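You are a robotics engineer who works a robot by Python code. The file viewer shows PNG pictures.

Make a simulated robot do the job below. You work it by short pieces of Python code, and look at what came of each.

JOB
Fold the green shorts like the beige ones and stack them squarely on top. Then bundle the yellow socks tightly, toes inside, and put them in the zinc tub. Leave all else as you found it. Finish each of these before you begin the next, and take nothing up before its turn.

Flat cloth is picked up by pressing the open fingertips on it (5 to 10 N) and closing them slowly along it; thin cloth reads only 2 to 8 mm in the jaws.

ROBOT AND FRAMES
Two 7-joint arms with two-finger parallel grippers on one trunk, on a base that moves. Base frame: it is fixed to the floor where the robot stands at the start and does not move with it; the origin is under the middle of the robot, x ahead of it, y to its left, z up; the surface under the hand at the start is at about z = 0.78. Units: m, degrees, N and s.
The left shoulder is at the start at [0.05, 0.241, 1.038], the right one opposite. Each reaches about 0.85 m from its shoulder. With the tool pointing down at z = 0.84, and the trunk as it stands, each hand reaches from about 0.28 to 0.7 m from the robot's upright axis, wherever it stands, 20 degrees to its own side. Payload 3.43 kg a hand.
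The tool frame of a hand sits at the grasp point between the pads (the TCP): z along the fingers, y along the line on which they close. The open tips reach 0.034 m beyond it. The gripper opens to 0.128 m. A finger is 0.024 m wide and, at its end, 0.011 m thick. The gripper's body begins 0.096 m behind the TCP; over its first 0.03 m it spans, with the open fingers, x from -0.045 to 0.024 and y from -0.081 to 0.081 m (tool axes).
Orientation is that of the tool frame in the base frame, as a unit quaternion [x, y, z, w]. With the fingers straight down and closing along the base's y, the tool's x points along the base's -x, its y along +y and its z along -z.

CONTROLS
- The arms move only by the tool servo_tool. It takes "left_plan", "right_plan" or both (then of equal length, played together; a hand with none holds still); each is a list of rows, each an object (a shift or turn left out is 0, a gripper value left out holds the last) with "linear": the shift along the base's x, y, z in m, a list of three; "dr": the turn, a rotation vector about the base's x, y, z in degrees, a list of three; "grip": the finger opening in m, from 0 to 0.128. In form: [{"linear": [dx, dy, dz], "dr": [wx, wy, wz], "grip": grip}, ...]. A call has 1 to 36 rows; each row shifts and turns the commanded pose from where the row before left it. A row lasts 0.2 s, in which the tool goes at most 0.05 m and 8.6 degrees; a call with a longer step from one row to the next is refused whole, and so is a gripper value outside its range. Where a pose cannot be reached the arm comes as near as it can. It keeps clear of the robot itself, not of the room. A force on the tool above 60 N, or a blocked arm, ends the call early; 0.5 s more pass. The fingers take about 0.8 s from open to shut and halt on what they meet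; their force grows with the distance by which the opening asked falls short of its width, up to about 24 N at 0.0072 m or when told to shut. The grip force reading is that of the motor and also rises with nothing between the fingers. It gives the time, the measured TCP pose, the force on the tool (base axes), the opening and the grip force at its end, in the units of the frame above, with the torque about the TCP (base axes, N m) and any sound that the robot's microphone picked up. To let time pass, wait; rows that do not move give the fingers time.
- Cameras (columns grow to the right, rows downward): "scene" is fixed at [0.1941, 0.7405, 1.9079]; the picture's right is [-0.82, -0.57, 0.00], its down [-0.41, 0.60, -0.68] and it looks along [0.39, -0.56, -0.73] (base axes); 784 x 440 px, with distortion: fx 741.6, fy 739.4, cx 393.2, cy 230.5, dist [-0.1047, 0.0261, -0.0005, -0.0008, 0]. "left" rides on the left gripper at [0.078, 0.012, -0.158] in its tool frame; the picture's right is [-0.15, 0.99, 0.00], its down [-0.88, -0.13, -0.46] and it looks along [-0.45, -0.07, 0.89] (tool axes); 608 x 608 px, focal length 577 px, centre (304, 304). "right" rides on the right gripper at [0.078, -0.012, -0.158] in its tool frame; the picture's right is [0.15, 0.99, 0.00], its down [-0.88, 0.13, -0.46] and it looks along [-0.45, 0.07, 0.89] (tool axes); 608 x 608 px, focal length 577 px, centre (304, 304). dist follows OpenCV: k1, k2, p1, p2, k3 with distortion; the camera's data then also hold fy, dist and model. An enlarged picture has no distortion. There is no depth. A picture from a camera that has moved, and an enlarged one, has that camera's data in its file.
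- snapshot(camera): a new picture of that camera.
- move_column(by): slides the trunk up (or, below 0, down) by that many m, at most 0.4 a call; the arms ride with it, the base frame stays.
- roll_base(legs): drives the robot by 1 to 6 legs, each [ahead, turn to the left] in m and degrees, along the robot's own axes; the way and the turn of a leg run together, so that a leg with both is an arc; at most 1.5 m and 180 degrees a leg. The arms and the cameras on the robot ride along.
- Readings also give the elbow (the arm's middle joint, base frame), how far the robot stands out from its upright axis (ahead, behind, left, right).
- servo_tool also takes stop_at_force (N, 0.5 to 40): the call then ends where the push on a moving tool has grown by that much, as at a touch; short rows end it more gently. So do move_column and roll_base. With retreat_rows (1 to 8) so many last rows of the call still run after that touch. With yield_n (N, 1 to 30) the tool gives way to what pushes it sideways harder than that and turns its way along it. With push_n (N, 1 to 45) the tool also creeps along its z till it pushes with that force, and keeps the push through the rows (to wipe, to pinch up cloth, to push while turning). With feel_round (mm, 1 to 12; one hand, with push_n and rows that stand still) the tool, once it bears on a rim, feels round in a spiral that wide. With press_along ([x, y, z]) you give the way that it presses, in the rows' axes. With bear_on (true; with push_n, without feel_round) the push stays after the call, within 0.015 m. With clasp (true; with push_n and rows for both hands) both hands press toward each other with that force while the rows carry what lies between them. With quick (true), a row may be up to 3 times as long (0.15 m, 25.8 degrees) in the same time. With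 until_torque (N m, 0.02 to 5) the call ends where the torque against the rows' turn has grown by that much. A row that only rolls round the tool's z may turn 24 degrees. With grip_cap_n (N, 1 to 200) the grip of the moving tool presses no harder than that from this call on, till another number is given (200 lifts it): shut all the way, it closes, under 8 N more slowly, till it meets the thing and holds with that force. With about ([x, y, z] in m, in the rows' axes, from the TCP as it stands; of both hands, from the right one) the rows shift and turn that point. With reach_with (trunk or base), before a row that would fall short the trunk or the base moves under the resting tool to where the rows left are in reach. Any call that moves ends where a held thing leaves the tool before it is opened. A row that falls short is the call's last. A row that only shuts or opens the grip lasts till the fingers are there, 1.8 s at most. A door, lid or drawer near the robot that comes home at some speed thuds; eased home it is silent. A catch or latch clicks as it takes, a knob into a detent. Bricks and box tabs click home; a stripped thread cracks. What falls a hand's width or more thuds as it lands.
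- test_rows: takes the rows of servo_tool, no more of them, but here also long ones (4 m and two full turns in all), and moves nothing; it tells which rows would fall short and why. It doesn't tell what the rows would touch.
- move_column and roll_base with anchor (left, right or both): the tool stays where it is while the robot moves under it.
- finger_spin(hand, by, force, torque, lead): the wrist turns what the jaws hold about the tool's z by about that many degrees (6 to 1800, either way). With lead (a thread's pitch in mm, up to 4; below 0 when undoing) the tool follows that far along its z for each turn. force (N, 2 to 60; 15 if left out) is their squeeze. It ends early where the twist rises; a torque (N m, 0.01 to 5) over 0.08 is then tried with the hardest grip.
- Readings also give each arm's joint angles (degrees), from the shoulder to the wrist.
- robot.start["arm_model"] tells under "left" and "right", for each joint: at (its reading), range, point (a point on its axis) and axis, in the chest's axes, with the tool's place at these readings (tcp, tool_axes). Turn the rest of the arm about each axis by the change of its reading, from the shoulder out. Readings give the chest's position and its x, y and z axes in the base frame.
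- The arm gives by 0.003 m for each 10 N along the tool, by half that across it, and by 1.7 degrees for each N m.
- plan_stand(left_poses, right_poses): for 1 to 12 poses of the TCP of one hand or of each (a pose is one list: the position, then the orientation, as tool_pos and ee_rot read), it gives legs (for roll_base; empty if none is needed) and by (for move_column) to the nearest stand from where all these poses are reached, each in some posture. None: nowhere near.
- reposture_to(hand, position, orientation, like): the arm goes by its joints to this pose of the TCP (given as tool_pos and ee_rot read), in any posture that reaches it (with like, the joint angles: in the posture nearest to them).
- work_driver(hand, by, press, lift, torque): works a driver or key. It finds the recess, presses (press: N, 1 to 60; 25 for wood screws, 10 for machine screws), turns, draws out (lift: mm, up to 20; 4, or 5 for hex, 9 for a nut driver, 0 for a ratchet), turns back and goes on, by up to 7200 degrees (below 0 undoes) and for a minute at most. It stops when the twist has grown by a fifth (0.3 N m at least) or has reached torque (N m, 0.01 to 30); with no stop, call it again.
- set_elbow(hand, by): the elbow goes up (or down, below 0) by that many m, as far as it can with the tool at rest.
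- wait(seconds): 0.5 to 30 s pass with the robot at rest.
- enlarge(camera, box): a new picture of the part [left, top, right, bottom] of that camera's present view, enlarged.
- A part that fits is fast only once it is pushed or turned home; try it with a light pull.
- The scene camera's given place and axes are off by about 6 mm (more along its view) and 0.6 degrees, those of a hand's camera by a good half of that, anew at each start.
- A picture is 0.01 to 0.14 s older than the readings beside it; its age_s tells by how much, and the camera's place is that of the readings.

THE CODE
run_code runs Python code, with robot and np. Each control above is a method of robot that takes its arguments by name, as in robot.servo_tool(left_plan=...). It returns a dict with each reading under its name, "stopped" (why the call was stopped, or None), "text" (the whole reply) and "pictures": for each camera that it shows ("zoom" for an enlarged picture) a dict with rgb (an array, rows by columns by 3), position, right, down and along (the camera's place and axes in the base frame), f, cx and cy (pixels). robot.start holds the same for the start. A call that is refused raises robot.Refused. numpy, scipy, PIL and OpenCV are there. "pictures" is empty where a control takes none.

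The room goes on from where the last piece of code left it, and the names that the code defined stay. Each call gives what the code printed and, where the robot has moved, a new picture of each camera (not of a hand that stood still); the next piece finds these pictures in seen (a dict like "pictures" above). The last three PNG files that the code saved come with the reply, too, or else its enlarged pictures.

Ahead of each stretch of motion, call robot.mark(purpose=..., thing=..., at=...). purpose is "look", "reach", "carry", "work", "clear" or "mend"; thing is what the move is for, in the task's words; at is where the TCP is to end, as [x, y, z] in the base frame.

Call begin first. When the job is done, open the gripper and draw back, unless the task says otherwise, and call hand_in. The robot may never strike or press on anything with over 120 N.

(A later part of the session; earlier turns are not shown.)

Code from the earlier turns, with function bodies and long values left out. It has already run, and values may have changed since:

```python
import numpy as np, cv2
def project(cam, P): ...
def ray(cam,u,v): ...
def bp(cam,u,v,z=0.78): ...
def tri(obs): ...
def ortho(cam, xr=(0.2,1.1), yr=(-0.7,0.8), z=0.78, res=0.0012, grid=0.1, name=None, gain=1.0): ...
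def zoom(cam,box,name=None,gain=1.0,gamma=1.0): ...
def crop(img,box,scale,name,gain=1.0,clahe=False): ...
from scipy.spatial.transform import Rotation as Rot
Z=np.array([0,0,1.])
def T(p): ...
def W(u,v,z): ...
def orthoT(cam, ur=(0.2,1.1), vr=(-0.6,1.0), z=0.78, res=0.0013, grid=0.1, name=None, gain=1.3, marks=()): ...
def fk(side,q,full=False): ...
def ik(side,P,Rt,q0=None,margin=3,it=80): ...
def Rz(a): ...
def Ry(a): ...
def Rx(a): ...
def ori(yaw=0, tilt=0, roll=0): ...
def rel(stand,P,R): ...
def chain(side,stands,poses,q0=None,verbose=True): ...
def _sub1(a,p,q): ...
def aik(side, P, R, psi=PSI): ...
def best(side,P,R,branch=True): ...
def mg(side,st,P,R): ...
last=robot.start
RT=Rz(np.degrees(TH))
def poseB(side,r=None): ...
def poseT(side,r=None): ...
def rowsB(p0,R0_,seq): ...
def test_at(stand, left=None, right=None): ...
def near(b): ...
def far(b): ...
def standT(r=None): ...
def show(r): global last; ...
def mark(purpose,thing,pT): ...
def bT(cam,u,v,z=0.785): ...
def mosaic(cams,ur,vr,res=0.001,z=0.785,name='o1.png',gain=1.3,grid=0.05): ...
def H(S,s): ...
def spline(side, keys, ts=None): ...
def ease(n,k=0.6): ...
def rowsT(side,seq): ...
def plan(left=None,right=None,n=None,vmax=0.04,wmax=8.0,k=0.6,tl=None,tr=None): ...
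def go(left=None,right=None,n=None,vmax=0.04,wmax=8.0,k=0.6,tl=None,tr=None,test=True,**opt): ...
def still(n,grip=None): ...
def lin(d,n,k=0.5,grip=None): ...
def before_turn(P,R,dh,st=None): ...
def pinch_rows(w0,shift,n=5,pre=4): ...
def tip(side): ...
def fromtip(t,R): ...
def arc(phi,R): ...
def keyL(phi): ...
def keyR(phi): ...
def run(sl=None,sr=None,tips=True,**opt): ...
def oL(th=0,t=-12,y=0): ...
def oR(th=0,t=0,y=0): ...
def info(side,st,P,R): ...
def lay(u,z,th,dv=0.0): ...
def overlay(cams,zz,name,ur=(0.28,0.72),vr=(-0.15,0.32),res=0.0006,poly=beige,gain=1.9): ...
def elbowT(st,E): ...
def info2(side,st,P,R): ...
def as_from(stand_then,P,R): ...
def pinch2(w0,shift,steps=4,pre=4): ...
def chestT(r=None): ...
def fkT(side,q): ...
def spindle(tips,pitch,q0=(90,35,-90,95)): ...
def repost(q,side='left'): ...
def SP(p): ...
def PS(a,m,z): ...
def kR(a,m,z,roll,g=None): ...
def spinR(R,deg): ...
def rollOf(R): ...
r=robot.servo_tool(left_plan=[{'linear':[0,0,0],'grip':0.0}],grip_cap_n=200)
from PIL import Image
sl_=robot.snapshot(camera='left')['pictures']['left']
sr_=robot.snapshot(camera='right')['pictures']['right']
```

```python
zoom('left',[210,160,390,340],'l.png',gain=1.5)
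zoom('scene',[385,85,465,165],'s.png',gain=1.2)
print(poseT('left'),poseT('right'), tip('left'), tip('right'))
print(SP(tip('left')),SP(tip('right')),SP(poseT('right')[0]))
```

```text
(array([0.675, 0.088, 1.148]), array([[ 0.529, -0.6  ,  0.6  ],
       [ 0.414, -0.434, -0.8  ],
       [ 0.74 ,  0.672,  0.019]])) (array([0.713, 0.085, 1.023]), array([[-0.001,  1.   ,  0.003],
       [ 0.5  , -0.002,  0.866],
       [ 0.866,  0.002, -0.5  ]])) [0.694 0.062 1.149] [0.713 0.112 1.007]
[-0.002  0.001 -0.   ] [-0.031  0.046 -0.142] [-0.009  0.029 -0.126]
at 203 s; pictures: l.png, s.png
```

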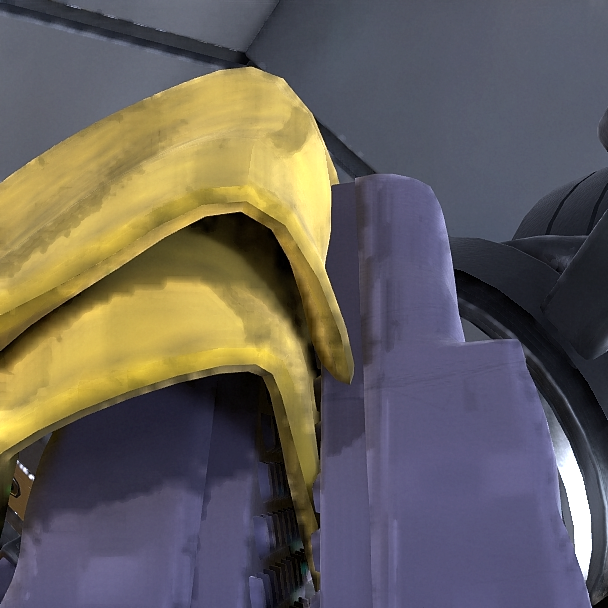

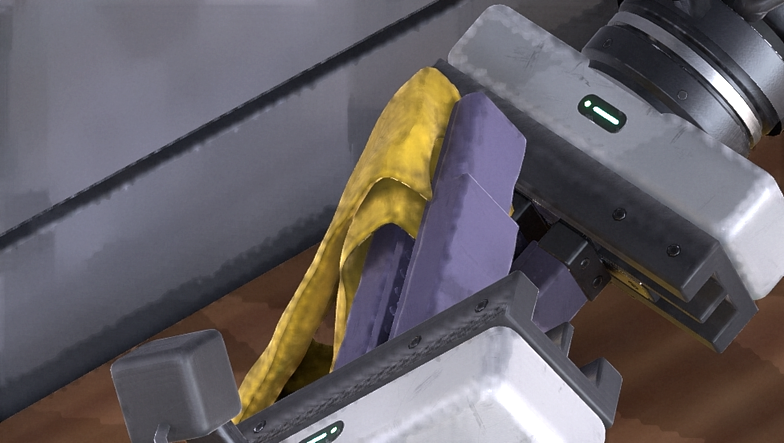

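```python
cp=np.array([0.078,0.012,-0.158]); cr=np.array([-0.15,0.99,0]); cd=np.array([-0.88,-0.13,-0.46]); ca=np.array([-0.45,-0.07,0.89])
def rayL(px,py): return ca+cr*(px-304)/577+cd*(py-304)/577
def onx(px,py,x): d=rayL(px,py); return cp+d*(x-cp[0])/d[0]
def ony(px,py,y): d=rayL(px,py); return cp+d*(y-cp[1])/d[1]
zz=lambda x,y:(210+x/3.378,160+y/3.378)
for n,p,x in (('tip',(400,175),0.012),('step',(460,343),0.012),('s1 edge',(230,370),0.014),('s1 edge',(230,370),0.02),('s2 edge',(230,205),0.018),('s2 edge',(230,205),0.028),('s2 toe',(350,380),0.013),('s2 toe',(350,380),0.02),('s1 slot',(318,590),0.0),('s1 slot',(318,590),0.008),('far',(250,68),0.02),('far',(250,68),0.028)):
    print(n,np.round(onx(*zz(*p),x),3))
sc=robot.snapshot(camera='scene')['pictures']['scene']
zs=lambda x,y:(385+x*80/443-(784-443)/2*80/443,85+y*80/443)
for n,a,b in (('s2 near top',(225,205),(385,178)),('s1 near top',(235,368),(392,224)),('s2 toe',(350,380),(430,205)),('far',(250,68),(428,68)),('tipcorner',(365,175),(472,93))):
    P=tri([(sl_,*zz(*a)),(sc,*zs(*b))])
    P=P[0] if isinstance(P,tuple) else P
    p,R=poseT('left'); print(n,np.round(R.T@(T(P)-p),3))
```

```text
tip [0.012 0.01  0.043]
step [ 0.012  0.014 -0.004]
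s1 edge [ 0.014 -0.005 -0.008]
s1 edge [ 0.02  -0.004 -0.022]
s2 edge [ 0.018 -0.006  0.023]
s2 edge [ 0.028 -0.003 -0.007]
s2 toe [ 0.013  0.005 -0.011]
s2 toe [ 0.02   0.005 -0.027]
s1 slot [ 0.    -0.    -0.022]
s1 slot [ 0.008  0.001 -0.036]
far [ 0.02  -0.005  0.066]
far [ 0.028 -0.003  0.035]
s2 near top [ 0.029 -0.001 -0.017]
s1 near top [ 0.02  -0.002 -0.028]
s2 toe [ 0.014  0.006 -0.019]
far [ 0.025 -0.001  0.04 ]
tipcorner [0.013 0.009 0.033]
at 203 s; pictures: none, as the robot has not moved
```

```python
q=np.array(last['left_joint angles']); q14=q[:4].copy()
mark('work','yellow socks',poseT('left')[0])
r=repost([*q14,75,0,75])
print(rollOf(poseT('left')[1]),SP(tip('left')))
zoom('scene',[340,60,530,220],'s.png',gain=1.2)
```

```text
Traceback (most recent call last):
  File "code96", line 3, in <module>
    r=repost([*q14,75,0,75])
  File "code72", line 4, in repost
    r=robot.reposture_to(hand=side,position=[float(x) for x in RT@p],orientation=[float(x) for x in Rot.from_matrix(RT@R).as_quat()],like=[float(x) for x in q])
Refused: it found no way there; nothing moved
at 203 s; pictures: scene
```

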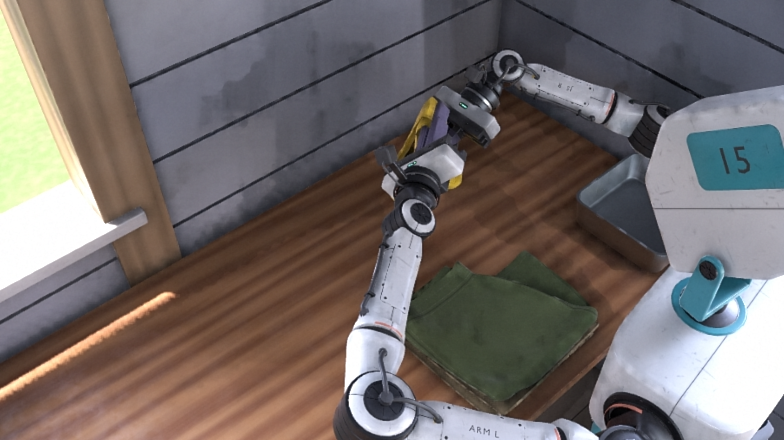

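```python
p,R=poseT('left'); ax=RT@R[:,2]
def rollrows(total,step=20):
    n=int(np.ceil(abs(total)/step)); w=np.ones(n+1); w[0]=w[-1]=0.5; w=w/w.sum()*total
    ax=Rot.from_quat(last['left_ee_rot']).as_matrix()[:,2]
    return [{'dr':[float(x) for x in ax*d]} for d in w]
for tot in (180,300,340):
    t=robot.test_rows(left_plan=rollrows(tot)); print(tot,t['text'])
print(robot.start['arm_model']['left'])
```

```text
180 every row is in reach
300 every row is in reach
340 every row is in reach
{'at': [114.25, 49.72, -94.01, 113.94, -69.8, 96.64, -115.16], 'range': [[-66.0, 170.0], [-23.0, 147.0], [-147.0, 147.0], [2.0, 144.0], [-164.0, 164.0], [-115.0, 115.0], [-172.0, 172.0]], 'point': [[0.05, 0.1767, 0.0], [0.05, 0.2411, 0.0], [0.1048, 0.3121, 0.0247], [0.2472, 0.4648, 0.0873], [0.3043, 0.3872, 0.1056], [0.3902, 0.2038, 0.13], [0.3903, 0.2036, 0.075]], 'axis': [[0.0, -1.0, 0.0], [-0.4107, 0.0, 0.9118], [-0.5894, -0.7629, -0.2655], [0.361, 0.0453, -0.9315], [-0.4213, 0.899, -0.1196], [0.9054, 0.4245, 0.0008], [-0.0024, 0.0033, 1.0]], 'slides': [False, False, False, False, False, False, False], 'tcp': [0.3908, 0.203, -0.106], 'tool_axes': [[-1.0, 0.0008, -0.0024], [0.0008, 1.0, -0.0033], [0.0024, -0.0033, -1.0]]}
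at 203 s; pictures: scene
```

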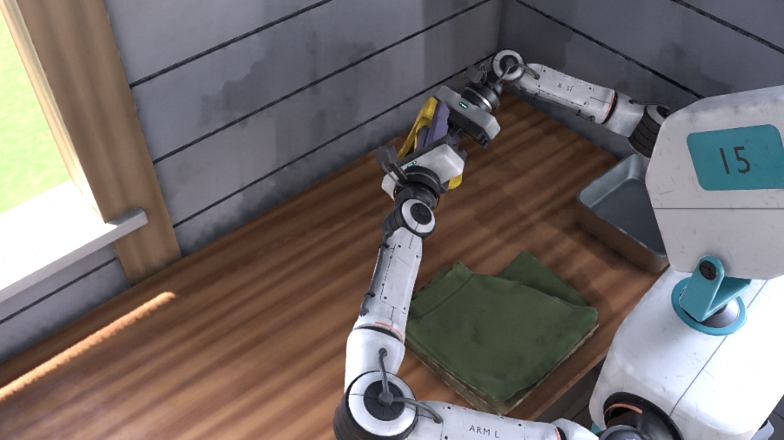

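```python
mark('work','yellow socks',poseT('left')[0])
r=robot.servo_tool(left_plan=rollrows(180,20)); show(r)
print(rollOf(poseT('left')[1]),SP(tip('left')))
zoom('scene',[340,60,530,220],'s.png',gain=1.2)
sr_=robot.snapshot(camera='right')['pictures']['right']; Image.fromarray(sr_['rgb']).save('r.png')
```

```text
t 205.4 stopped None stand [0.101 0.052 5.9  ]
left p [0.676 0.088 1.148] yaw/tilt/roll [ 37.9  47.9 -91.4] F [0.3, -0.9, 4.2] w 0.0034 gf 23.8 q [102.5, 40.4, -87.6, 99.9, 87.8, -7.9, 55.4]
right p [0.713 0.085 1.023] yaw/tilt/roll [-89.9 -60.    0.2] F [-1.7, -1.4, -0.7] w 0.0048 gf 24.3 q [93.1, 26.7, -74.5, 57.8, -48.5, 69.1, -56.2]
137.8852043434239 [-0.002  0.001 -0.   ]
at 206 s; pictures: scene, left, s.png, r.png
```

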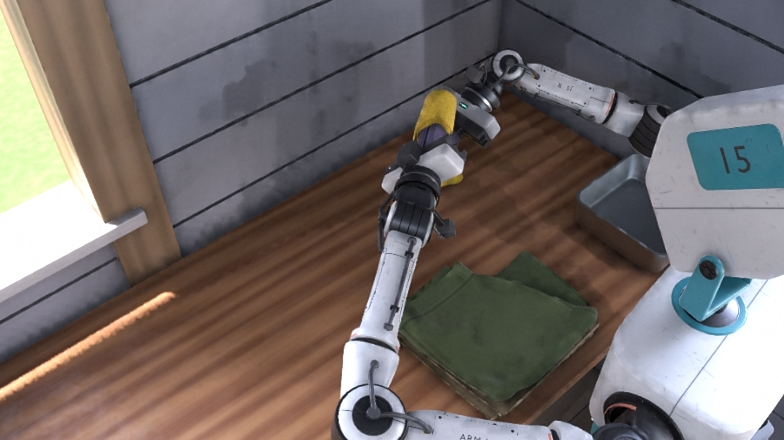

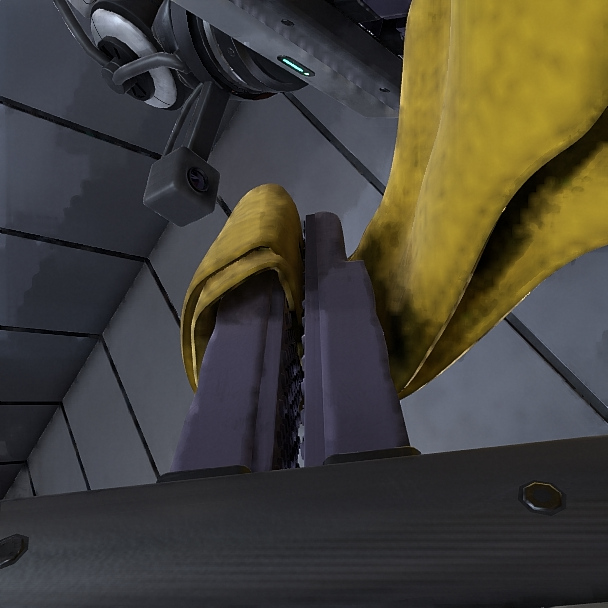

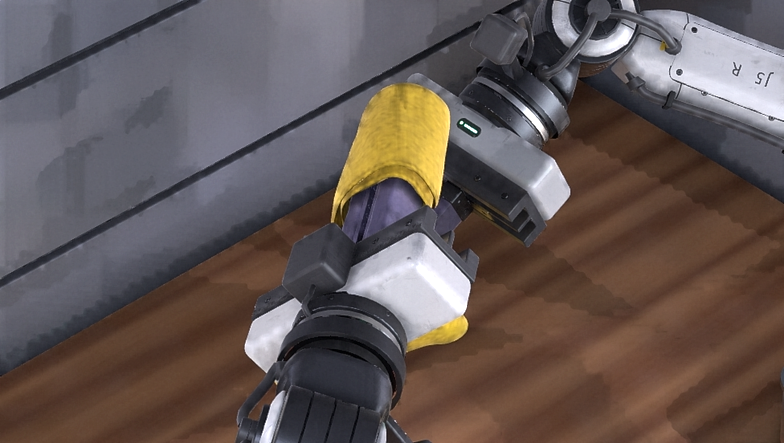

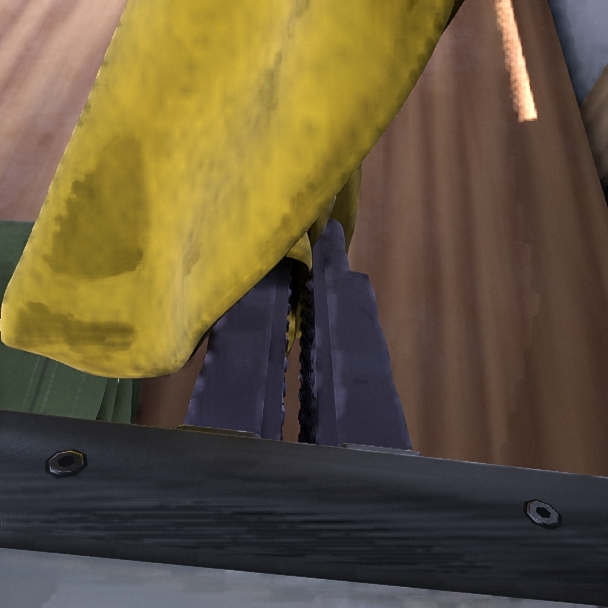

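```python
st=standT(); print(st)
pR,RR=poseT('right')
for k in (kR(0.015,0,-0.015,20),kR(0.015,0,-0.015,0),kR(0.015,0,-0.015,35),kR(0.02,-0.03,0.085,20),kR(0.03,-0.10,0.03,20),(pR+np.array([0,-0.09,0]),RR),(pR+np.array([-0.03,-0.13,0.04]),ori(-75,-35,10))):
    print(np.round(k[0],3),info2('right',st,k[0],k[1]))
```

```text
[0.101 0.052 5.9  ]
[0.695 0.041 1.164] (17, array([ 133.,   -3., -125.,   23.,  -38.,   97.,  -96.]), array([ 0.4 , -0.14,  1.25]), np.float64(-0.151))
[0.704 0.048 1.166] out
[0.689 0.037 1.16 ] (36, array([ 133.,   18., -103.,   59.,  -62.,   78.,  -78.]), array([ 0.4 , -0.26,  1.24]), np.float64(-0.257))
[0.674 0.019 1.264] out
[ 0.624 -0.031  1.209] (18, array([ 148.,   13., -124.,   48.,  -37.,   97.,  -91.]), array([ 0.34, -0.24,  1.29]), np.float64(-0.251))
[ 0.713 -0.005  1.023] (42, array([ 107.,   34., -104.,   53.,  -20.,   72.,  -73.]), array([ 0.44, -0.33,  1.11]), np.float64(-0.332))
[ 0.683 -0.045  1.063] (30, array([ 124.,   30., -116.,   53.,  -30.,   84.,  -74.]), array([ 0.41, -0.31,  1.19]), np.float64(-0.32))
at 206 s; pictures: none, as the robot has not moved
```

```python
kw_=kR(0.02,-0.11,-0.05,30,0.06)
print(info2('right',st,kw_[0],kw_[1]))
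mark('clear','yellow socks',kw_[0])
kwp=plan(right=[(pR+np.array([0,-0.075,-0.002]),RR,0.028),kw_],vmax=0.03)
rows=[{'grip':0.028}]+kwp['right_plan']
t=robot.test_rows(right_plan=rows); print(t['text'],len(rows))
if t['text'].startswith('every row'):
    r=robot.servo_tool(right_plan=rows); show(r)
    zoom('scene',[340,60,560,240],'s.png',gain=1.2)
    sl_=robot.snapshot(camera='left')['pictures']['left']; Image.fromarray(sl_['rgb']).save('l.png')
```

```text
(31, array([ 139.,   35., -102.,   84.,  -62.,   82.,  -70.]), array([ 0.36, -0.34,  1.23]), np.float64(-0.343))
every row is in reach 15
t 210.3 stopped None stand [0.101 0.052 5.9  ]
left p [0.675 0.088 1.148] yaw/tilt/roll [ 38.   47.6 -91.5] F [0.9, 1.5, 3.2] w 0.0034 gf 24.4 q [102.5, 40.4, -87.5, 99.9, 88.7, -8.0, 54.9]
right p [ 0.606 -0.032  1.127] yaw/tilt/roll [-53.4   0.3  29.9] F [0.5, -0.2, -0.8] w 0.0598 gf 0.0 q [123.2, 38.6, -80.2, 91.5, -75.6, 91.9, -62.4]
at 211 s; pictures: scene, right, s.png, l.png
```

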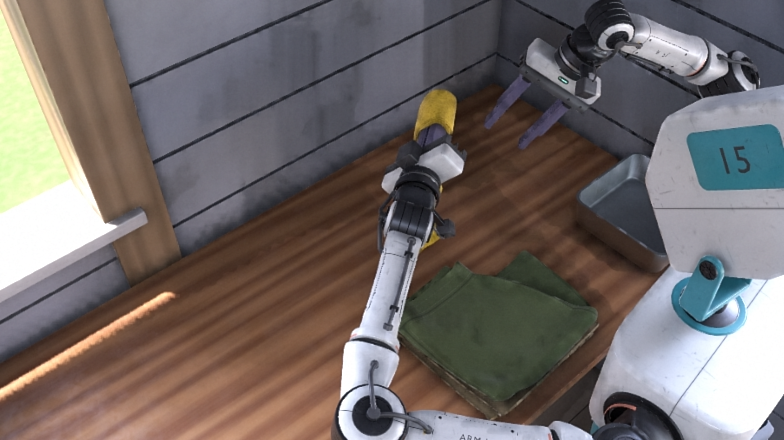

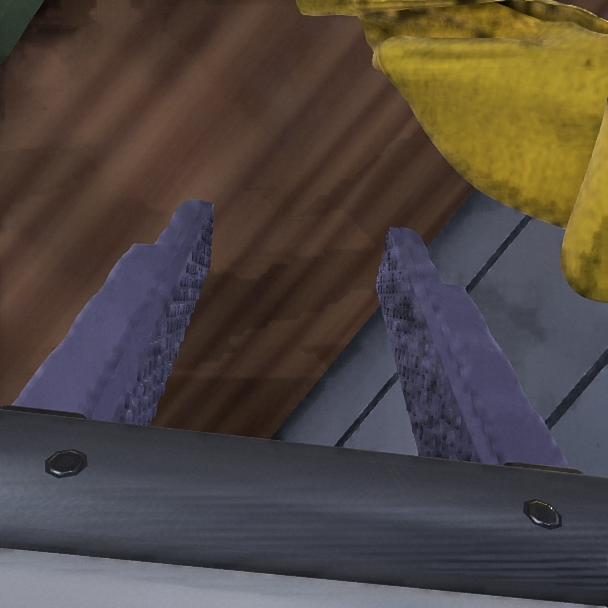

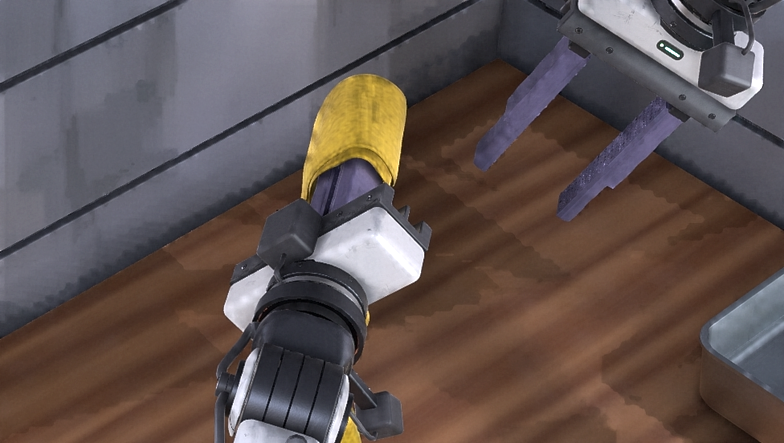

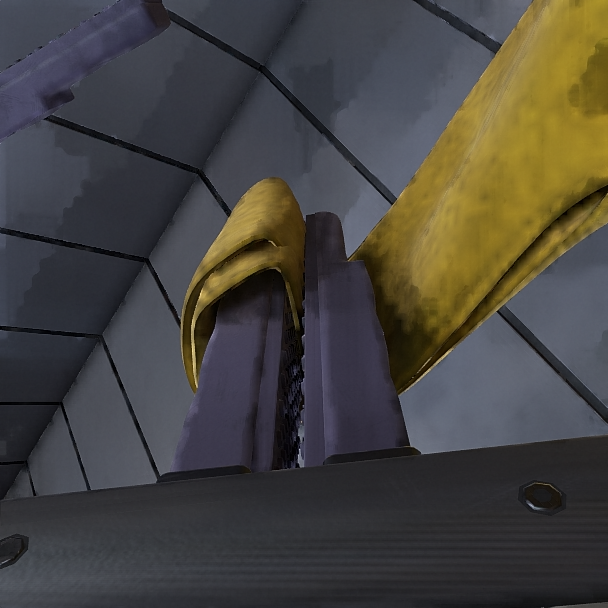

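```python
qn=spindle(np.array([0.695,0.06,1.11]),1.0,q14); print(np.round(qn,1))
pn,Rn,_=fkT('left',[*qn,0,0,-10]); print(np.round(pn,3),np.round(Rn[:,2],3),rollOf(Rn))
mark('work','yellow socks',pn)
r=repost([*qn,0,0,-10])
print(rollOf(poseT('left')[1]),SP(tip('left')))
zoom('scene',[340,60,560,240],'s.png',gain=1.2)
sr_=robot.snapshot(camera='right')['pictures']['right']; Image.fromarray(sr_['rgb']).save('r.png')
```

```text
[103.6  41.  -95.9 101.2]
[0.675 0.088 1.109] [ 0.586 -0.81   0.017] -69.40909471083359
Traceback (most recent call last):
  File "code101", line 4, in <module>
    r=repost([*qn,0,0,-10])
  File "code72", line 4, in repost
    r=robot.reposture_to(hand=side,position=[float(x) for x in RT@p],orientation=[float(x) for x in Rot.from_matrix(RT@R).as_quat()],like=[float(x) for x in q])
Refused: it found no way there; nothing moved
at 212 s; pictures: scene
```

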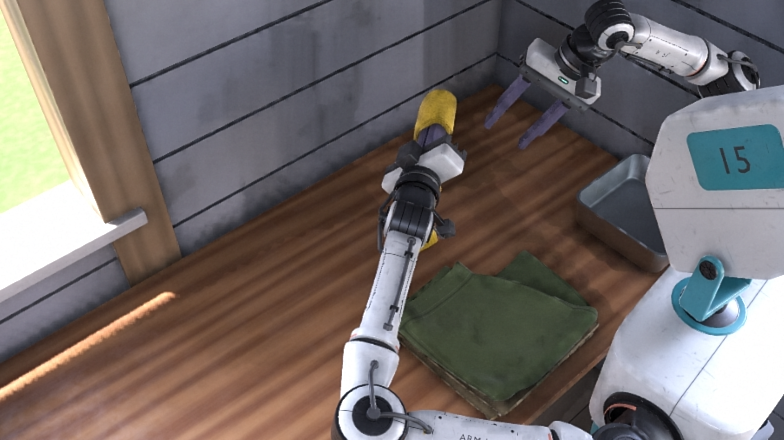

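```python
for tot in (150,240,300,360,420,450,480):
    t=robot.test_rows(left_plan=rollrows(tot)); print(tot,t['text'][:400])
print(last['text'])
```

```text
150 every row is in reach
240 every row is in reach
300 every row is in reach
360 every row is in reach
420 every row is in reach
450 every row is in reach
480 every row is in reach
t: 210.3
left_tool_pos: [0.6759, -0.0842, 1.1484]
left_ee_rot: [0.153, 0.684, -0.584, 0.409]
left_force: [0.9, 1.5, 3.2]
left_wrist_torque: [0.73, 0.66, -0.19]
left_width: 0.0034
left_finger_force: 24.4
left_joint angles: [102.5, 40.4, -87.5, 99.9, 88.7, -8.0, 54.9]
left_elbow: [0.464, 0.404, 1.095]
right_tool_pos: [0.5789, -0.1831, 1.1273]
right_ee_rot: [0.539, 0.802, 0.213, 0.146]
right_force: [0.5, -0.2, -0.8]
right_wrist_torque: [-0.01, 0.02, -0.15]
right_width: 0.0598
right_finger_force: 0.0
right_joint angles: [123.2, 38.6, -80.2, 91.5, -75.6, 91.9, -62.4]
right_elbow: [0.302, -0.427, 1.183]
right joints allow a turn about the tool's z of: [240.0, -110.0]
trunk travel left (down, up): [-0.211, 0.19]
robot x, y, heading: [0.1108, 0.0254, -8.6]
stands out: [0.61, 0.28, 0.49, 0.49]
chest position: [0.1086, 0.0276, 1.0405]
chest axes: [[0.9881, -0.1539, 0.0001], [0.1539, 0.9881, -0.0001], [-0.0001, 0.0001, 1.0]]
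at 214 s; pictures: scene
```

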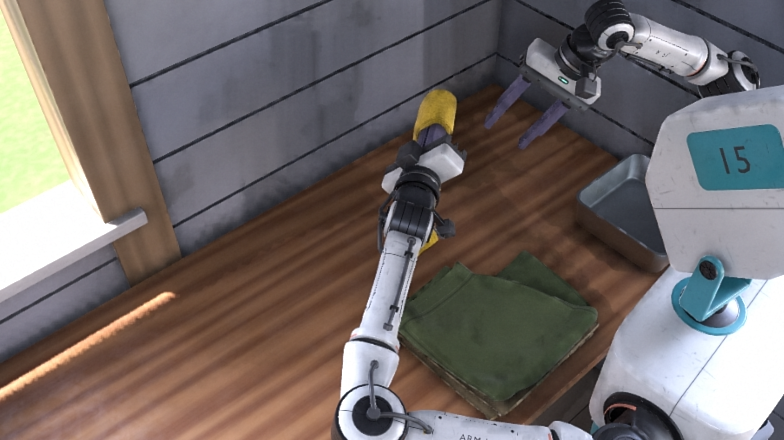

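```python
mark('work','yellow socks',poseT('left')[0])
r=robot.servo_tool(left_plan=rollrows(170,20)); show(r)
print(rollOf(poseT('left')[1]),SP(tip('left')))
zoom('scene',[340,60,560,240],'s.png',gain=1.2)
sr_=robot.snapshot(camera='right')['pictures']['right']; Image.fromarray(sr_['rgb']).save('r.png')
```

```text
t 216.2 stopped None stand [0.101 0.052 5.9  ]
left p [0.675 0.087 1.149] yaw/tilt/roll [-142.5  -37.9   91.1] F [1.1, 0.3, 3.9] w 0.0034 gf 24.5 q [101.3, 40.4, -85.9, 100.0, 87.6, -9.0, -115.1]
right p [ 0.607 -0.032  1.127] yaw/tilt/roll [-53.3   0.1  30. ] F [0.0, 0.5, 0.2] w 0.0598 gf 0.2 q [123.1, 38.6, -80.2, 91.5, -75.6, 91.8, -62.4]
-52.1221989970896 [-0.002  0.     0.   ]
at 217 s; pictures: scene, left, s.png, r.png
```

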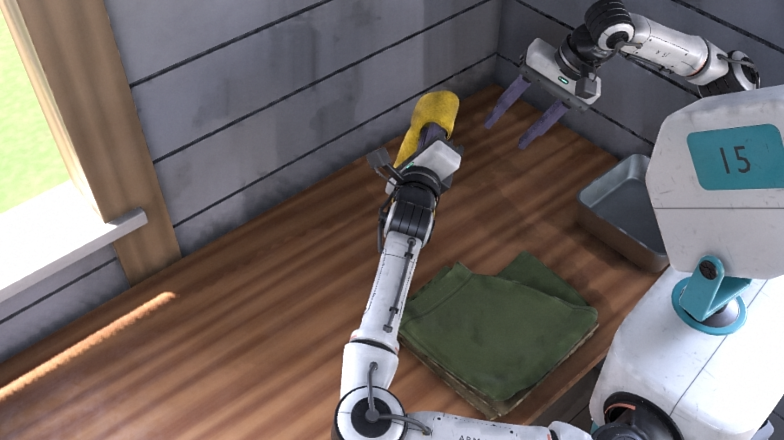

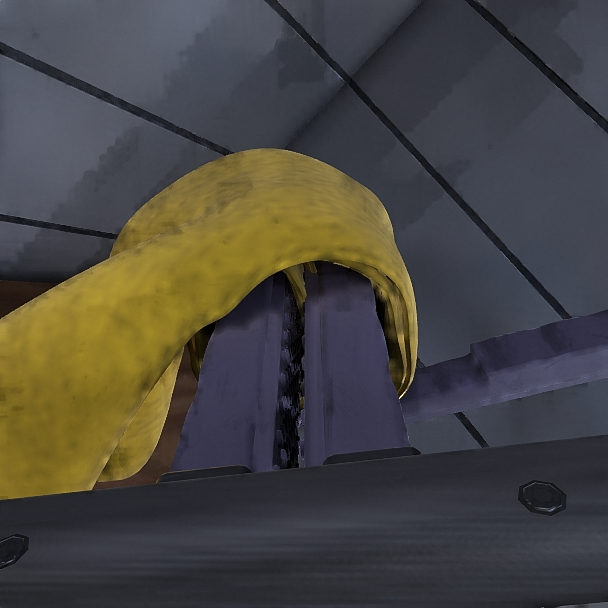

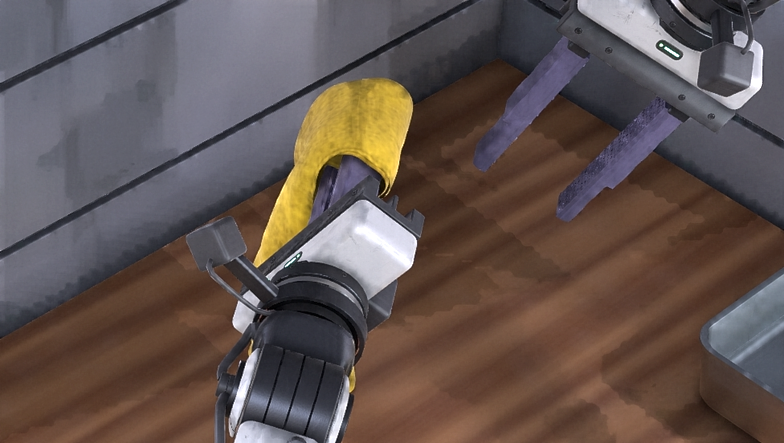

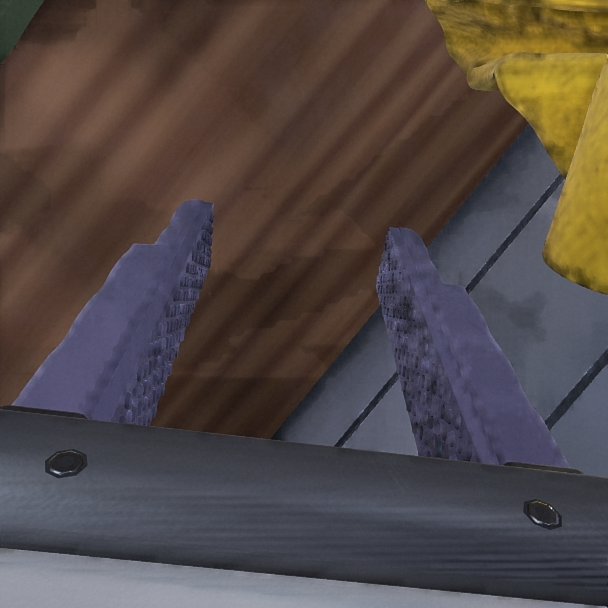

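```python
sl_=robot.snapshot(camera='left')['pictures']['left']; sc=robot.snapshot(camera='scene')['pictures']['scene']
p,R=poseT('left')
def proj(cam,P):
    d=RT@np.array(P)-np.array(cam['position']); x=d@np.array(cam['right'])/(d@np.array(cam['along'])); y=d@np.array(cam['down'])/(d@np.array(cam['along']))
    return cam['cx']+cam['f']*x, cam['cy']+cam['f']*y
import cv2
def overlay(cam,name,scale=1.5,rad=0.03,As=(-0.09,-0.06,-0.03,0,0.03),base=None,gain=1.3):
    t0=tip('left') if base is None else base; R=poseT('left')[1]; a=R[:,2]; mm=np.cross(Z,a); mm/=np.linalg.norm(mm); up=np.cross(a,mm)
    im=np.clip(np.array(Image.fromarray(cam['rgb']).resize((int(cam['rgb'].shape[1]*scale),int(cam['rgb'].shape[0]*scale)),Image.LANCZOS)).astype(float)*gain,0,255).astype(np.uint8).copy()
    cols=[(255,0,0),(255,0,255),(0,255,255),(0,255,0),(255,255,255)]
    for A,c in zip(As,cols):
        pts=[t0+A*a+rad*(np.cos(t)*mm+np.sin(t)*up) for t in np.linspace(0,2*np.pi,40)]+[t0+A*a+rad*mm-Z*h for h in np.linspace(0,0.25,10)]
        q=np.array([proj(cam,P) for P in pts])*scale
        cv2.polylines(im,[q.astype(np.int32)],False,c,1)
    Image.fromarray(im).save(name)
overlay(sl_,'l.png'); overlay(sr_,'r.png')
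zm=robot.enlarge(camera='scene',box=[340,70,520,260])['pictures']['zoom']; overlay(zm,'s.png',1.5,gain=1.1)
```

```text
at 219 s; pictures: l.png, r.png, s.png
```

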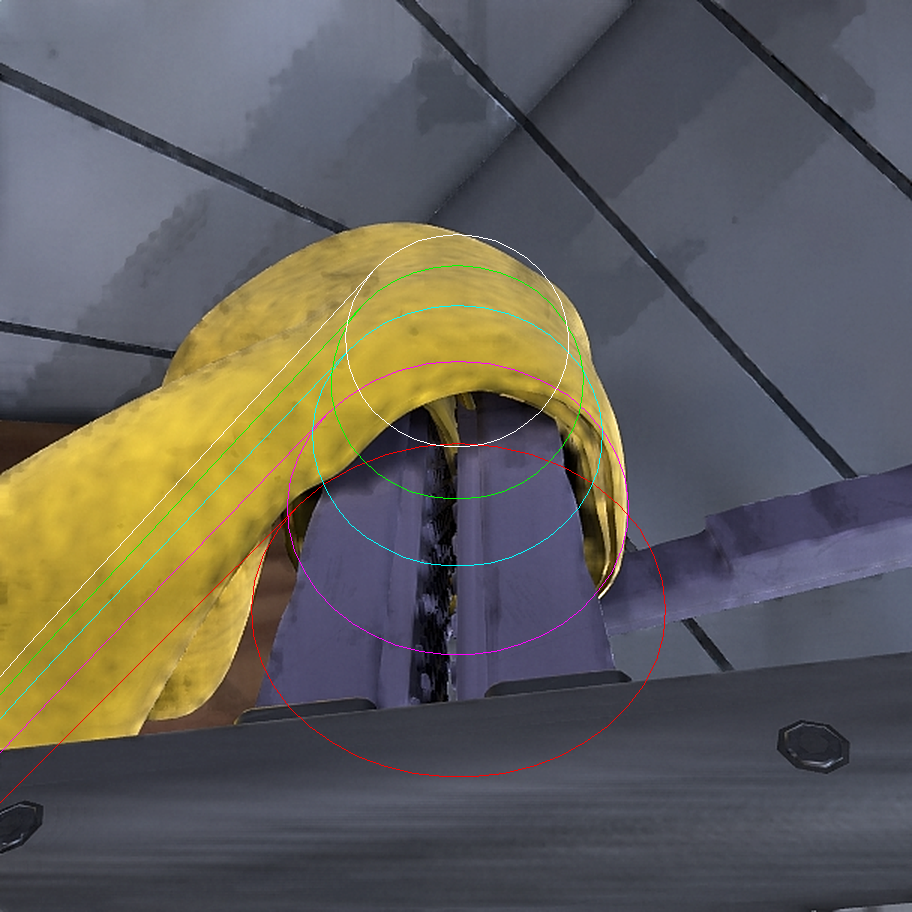

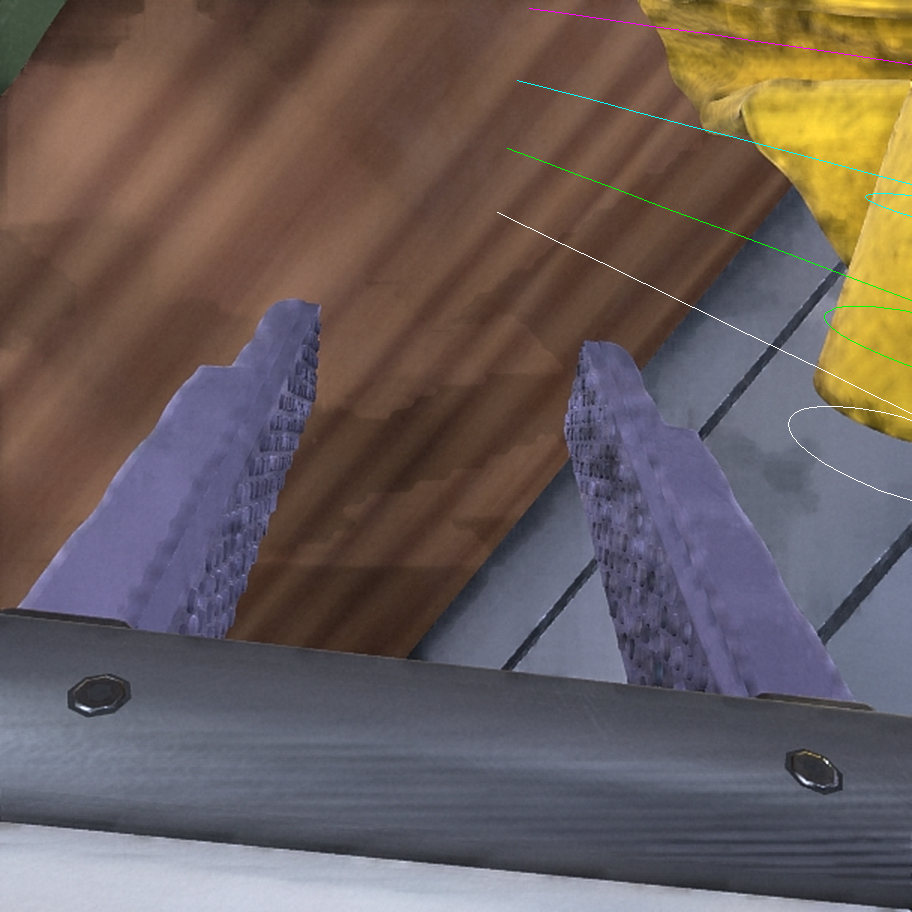

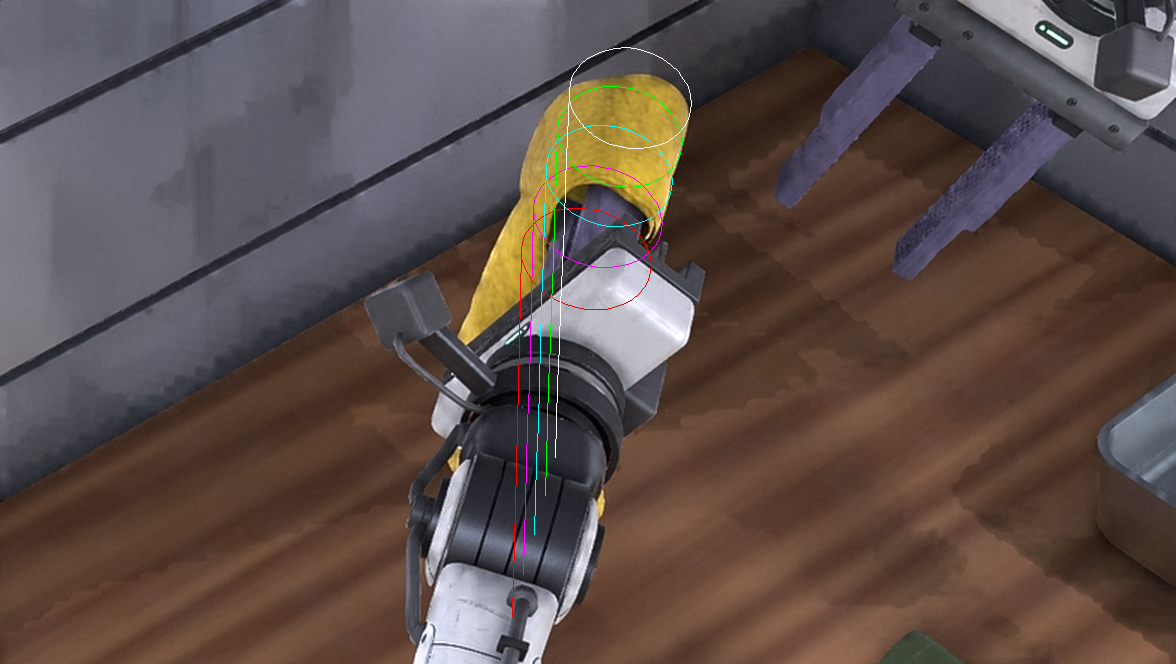

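```python
q14=np.array(last['left_joint angles'][:4])
for tz,pt in ((1.12,-15),(1.10,-20),(1.08,-20),(1.08,-25),(1.05,-25),(1.05,-30),(1.02,-25),(1.02,-30),(1.0,-30),(1.0,-35)):
  for tu,tv in ((0.695,0.06),(0.68,0.12)):
    qn=spindle(np.array([tu,tv,tz]),pt,q14); pn,Rn,J=fkT('left',[*qn,-160,0,-168])
    print(tz,pt,(tu,tv),np.round(qn),np.round(pn+0.034*Rn[:,2],3),np.round(Rn[:,2],2),round(rollOf(Rn)),np.round(J[3],2))
```

```text
1.12 -15 (0.695, 0.06) [ 142.   27. -130.  101.] [0.695 0.06  1.12 ] [ 0.68 -0.69 -0.26] -79 [0.3  0.44 1.25]
1.12 -15 (0.68, 0.12) [ 148.   35. -136.  108.] [0.68 0.12 1.12] [ 0.72 -0.65 -0.26] -80 [0.26 0.48 1.25]
1.1 -20 (0.695, 0.06) [ 147.   21. -137.  101.] [0.695 0.06  1.1  ] [ 0.7  -0.63 -0.34] -71 [0.29 0.41 1.28]
1.1 -20 (0.68, 0.12) [ 153.   29. -142.  108.] [0.68 0.12 1.1 ] [ 0.73 -0.59 -0.34] -73 [0.25 0.45 1.28]
1.08 -20 (0.695, 0.06) [ 142.   24. -134.  102.] [0.695 0.06  1.08 ] [ 0.67 -0.66 -0.34] -77 [0.3  0.43 1.26]
1.08 -20 (0.68, 0.12) [ 148.   32. -140.  109.] [0.68 0.12 1.08] [ 0.71 -0.62 -0.34] -79 [0.26 0.47 1.26]
1.08 -25 (0.695, 0.06) [ 153.   13. -143.  102.] [0.695 0.06  1.08 ] [ 0.72 -0.55 -0.42] -60 [0.27 0.37 1.3 ]
1.08 -25 (0.68, 0.12) [ 157.   21. -148.  109.] [0.68 0.12 1.08] [ 0.75 -0.52 -0.42] -64 [0.24 0.41 1.31]
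1.05 -25 (0.695, 0.06) [ 145.   18. -139.  102.] [0.695 0.06  1.05 ] [ 0.67 -0.61 -0.42] -71 [0.3  0.4  1.28]
1.05 -25 (0.68, 0.12) [ 150.   26. -144.  109.] [0.68 0.12 1.05] [ 0.7  -0.57 -0.42] -74 [0.27 0.44 1.28]
1.05 -30 (0.695, 0.06) [ 156.    3. -148.  102.] [0.695 0.06  1.05 ] [ 0.74 -0.45 -0.5 ] -49 [0.26 0.32 1.32]
1.05 -30 (0.68, 0.12) [ 159.   13. -151.  109.] [0.68 0.12 1.05] [ 0.75 -0.44 -0.5 ] -56 [0.24 0.37 1.32]
1.02 -25 (0.695, 0.06) [ 138.   22. -136.  102.] [0.695 0.06  1.02 ] [ 0.63 -0.65 -0.42] -79 [0.32 0.42 1.25]
1.02 -25 (0.68, 0.12) [ 143.   31. -141.  109.] [0.68 0.12 1.02] [ 0.67 -0.61 -0.42] -82 [0.29 0.46 1.25]
1.02 -30 (0.695, 0.06) [ 147.   11. -144.  102.] [0.695 0.06  1.02 ] [ 0.68 -0.54 -0.5 ] -64 [0.3  0.37 1.29]
1.02 -30 (0.68, 0.12) [ 151.   20. -148.  109.] [0.68 0.12 1.02] [ 0.69 -0.52 -0.5 ] -68 [0.27 0.41 1.29]
1.0 -30 (0.695, 0.06) [ 142.   15. -142.  102.] [0.695 0.06  1.   ] [ 0.64 -0.58 -0.5 ] -70 [0.31 0.39 1.27]
1.0 -30 (0.68, 0.12) [ 146.   24. -146.  109.] [0.68 0.12 1.  ] [ 0.67 -0.55 -0.5 ] -75 [0.29 0.43 1.27]
1.0 -35 (0.695, 0.06) [ 154.   -2. -151.  102.] [0.695 0.06  1.   ] [ 0.71 -0.41 -0.57] -45 [0.28 0.29 1.31]
1.0 -35 (0.68, 0.12) [ 155.   10. -153.  109.] [0.68 0.12 1.  ] [ 0.71 -0.42 -0.57] -56 [0.26 0.36 1.31]
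at 219 s; pictures: none, as the robot has not moved
```

```python
def frameS(a,roll):
    a=a/np.linalg.norm(a); up=Z-a*a[2]; up/=np.linalg.norm(up); R0=np.c_[up,np.cross(a,up),a]; return spinR(R0,roll)
def windseq(t1,a1,droll_during,droll_after,n1=8,step=20):
    p,R=poseT('left'); t0=p+0.034*R[:,2]; a0=R[:,2]; r0=rollOf(R); seq=[]
    for s in ease(n1,0.6):
        a=a0*(1-s)+a1*s; Rr=frameS(a,r0+droll_during*s); seq.append((t0*(1-s)+t1*s-0.034*Rr[:,2],Rr,None))
    return seq
def rowsRoll(R,total,step=20):
    n=int(np.ceil(abs(total)/step)); w=np.ones(n+1); w[0]=w[-1]=0.5; w=w/w.sum()*total
    return [{'dr':[float(x) for x in RT@R[:,2]*d]} for d in w]
t1=np.array([0.705,0.06,1.075]); qn=spindle(t1,-22,q14); a1=fkT('left',[*qn,0,0,0])[1][:,2]; print(np.round(qn),a1,rollOf(fkT('left',[*qn,-163,0,-171])[1]))
seq=windseq(t1,a1,40,0,7); r1=rowsT('left',seq)
print([round(np.linalg.norm(x['dr']),1) for x in r1])
for tot in (0,60,120,200,260,290,310):
    t=robot.test_rows(left_plan=r1+(rowsRoll(seq[-1][1],tot) if tot else [])); print(tot,t['text'][:500])
```

```text
[ 145.   19. -138.  100.] [ 0.691 -0.618 -0.375] -65.60622650055016
[np.float64(4.2), np.float64(6.7), np.float64(8.1), np.float64(8.5), np.float64(7.8), np.float64(6.3), np.float64(3.9)]
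0 every row is in reach
60 every row is in reach
120 every row is in reach
200 every row is in reach
260 every row is in reach
290 every row is in reach
310 every row is in reach
at 219 s; pictures: scene
```

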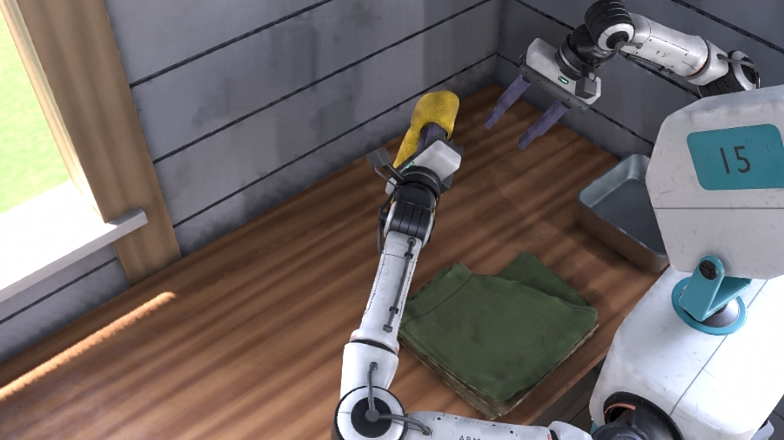

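```python
mark('work','yellow socks',seq[-1][0])
extra=[{'dr':[float(x) for x in RT@seq[-1][1][:,2]*d]} for d in (12,18,18,12)]
r=robot.servo_tool(left_plan=r1+extra); show(r)
print(rollOf(poseT('left')[1]),tip('left'))
def views(As=(-0.09,-0.06,-0.03,0,0.03),box=[340,80,540,270],rad=0.03):
    global sl_,sr_,zm
    sl_=robot.snapshot(camera='left')['pictures']['left']; sr_=robot.snapshot(camera='right')['pictures']['right']
    overlay(sl_,'l.png',As=As,rad=rad); overlay(sr_,'r.png',As=As,rad=rad)
    zm=robot.enlarge(camera='scene',box=box)['pictures']['zoom']; overlay(zm,'s.png',1.5,gain=1.1,As=As,rad=rad)
views()
```

```text
t 221.8 stopped None stand [0.101 0.052 6.   ]
left p [0.682 0.082 1.087] yaw/tilt/roll [ 66.5 -38.7 -61.7] F [0.7, 0.7, 3.1] w 0.0034 gf 23.7 q [144.7, 19.4, -138.0, 99.9, 86.0, 0.8, -173.4]
right p [ 0.607 -0.032  1.127] yaw/tilt/roll [-53.3   0.1  30. ] F [0.4, -0.8, 0.6] w 0.0598 gf 0.0 q [123.2, 38.5, -80.1, 91.2, -75.5, 92.0, -62.5]
47.668843959306926 [0.704 0.062 1.075]
at 224 s; pictures: scene, left, l.png, r.png, s.png
```

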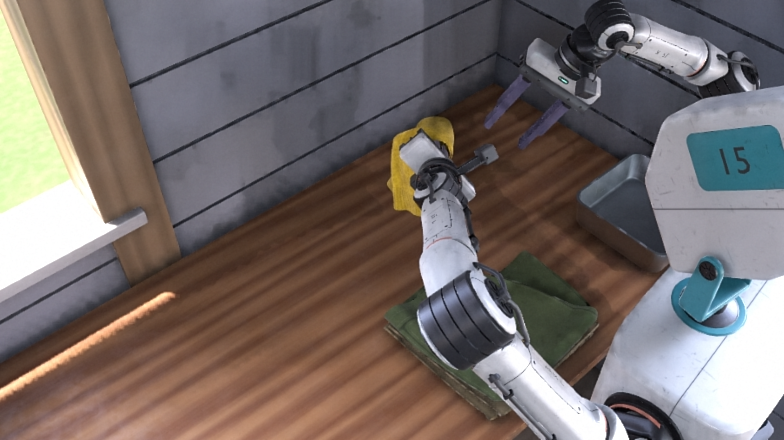

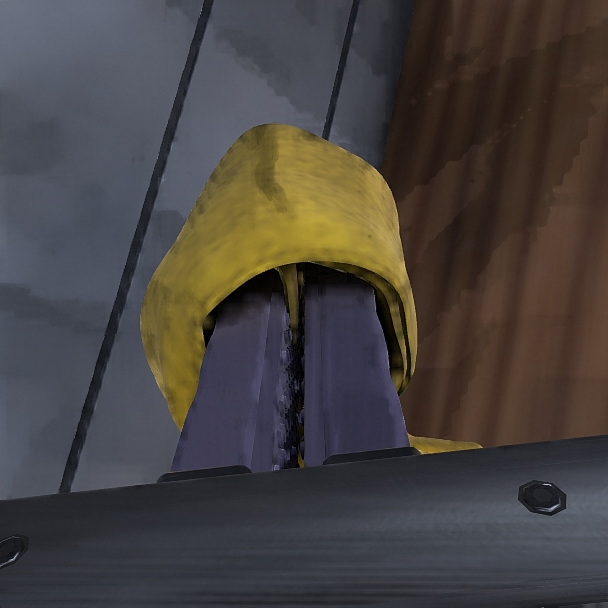

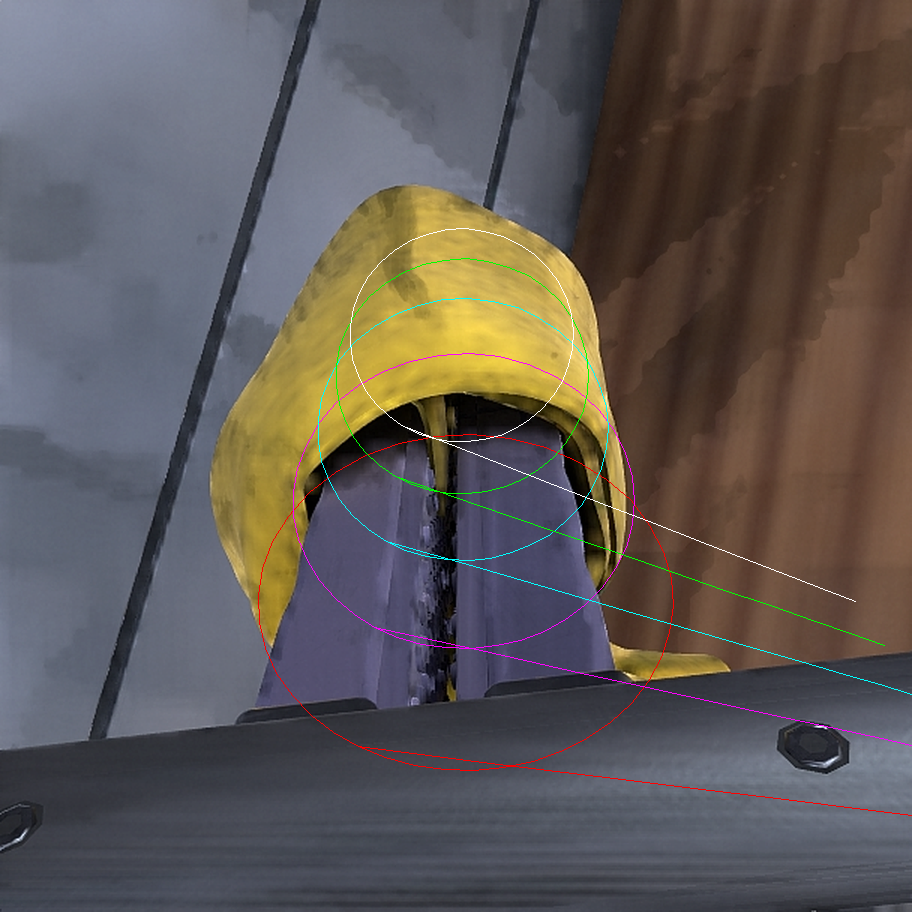

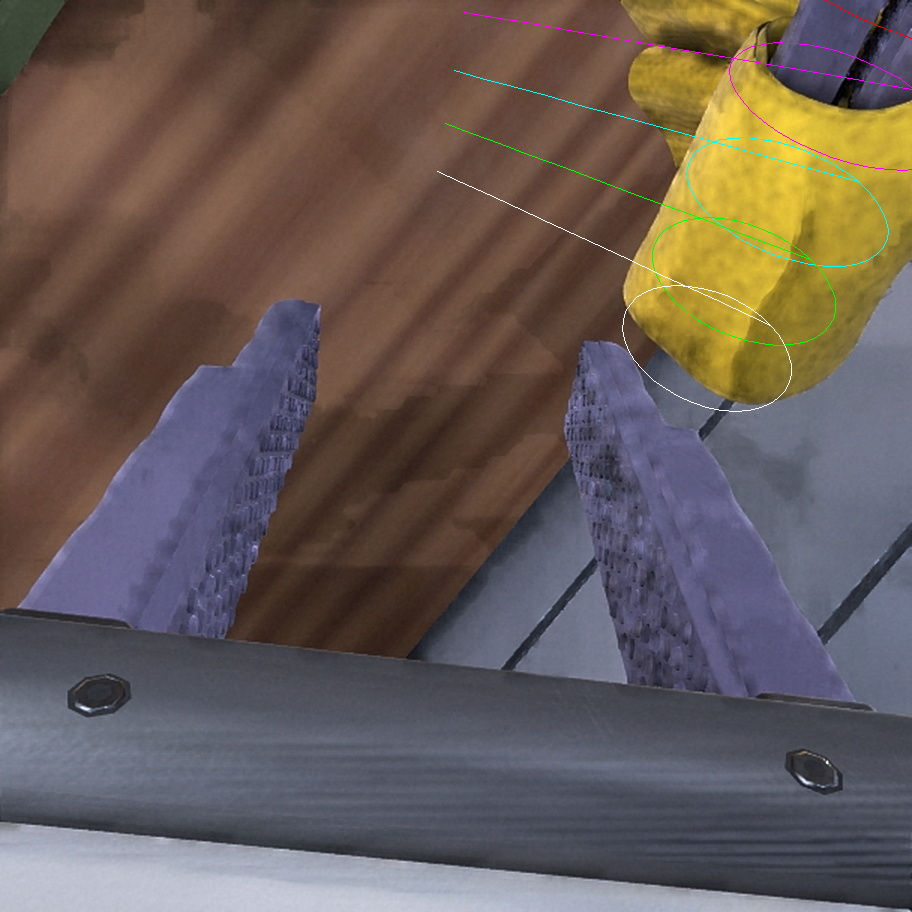

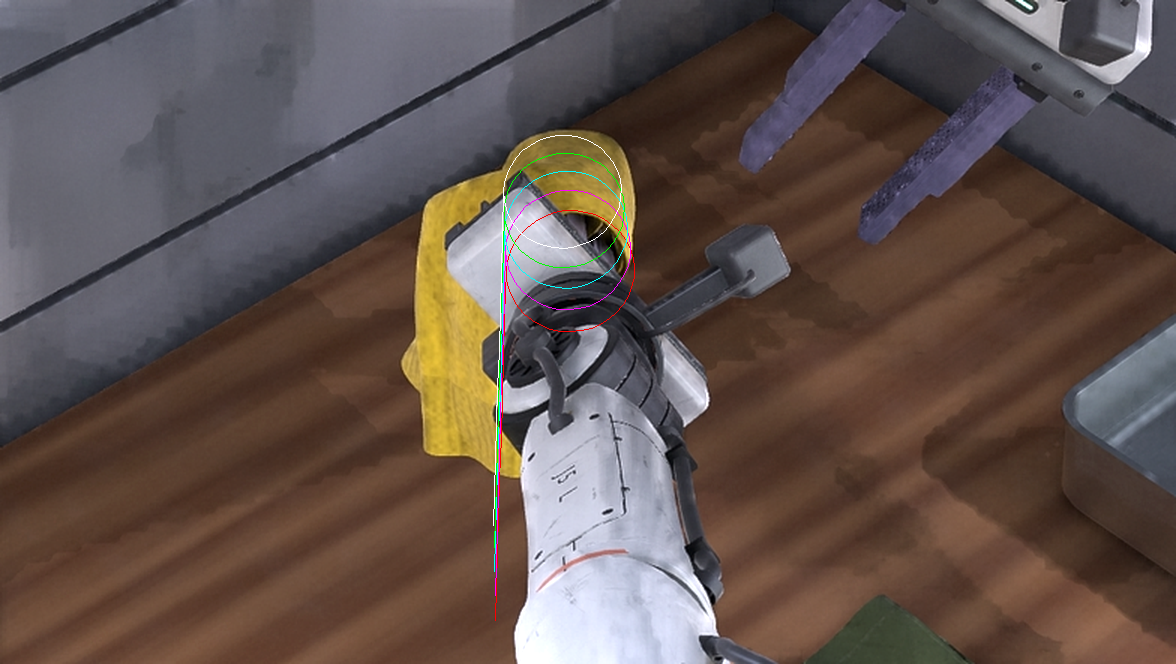

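```python
zoom('scene',[375,105,475,225],'s.png',gain=1.2)
zoom('right',[380,0,608,290],'r.png',gain=1.3)
zoom('left',[120,100,500,480],'l.png',gain=1.4)
```

```text
at 224 s; pictures: s.png, r.png, l.png
```

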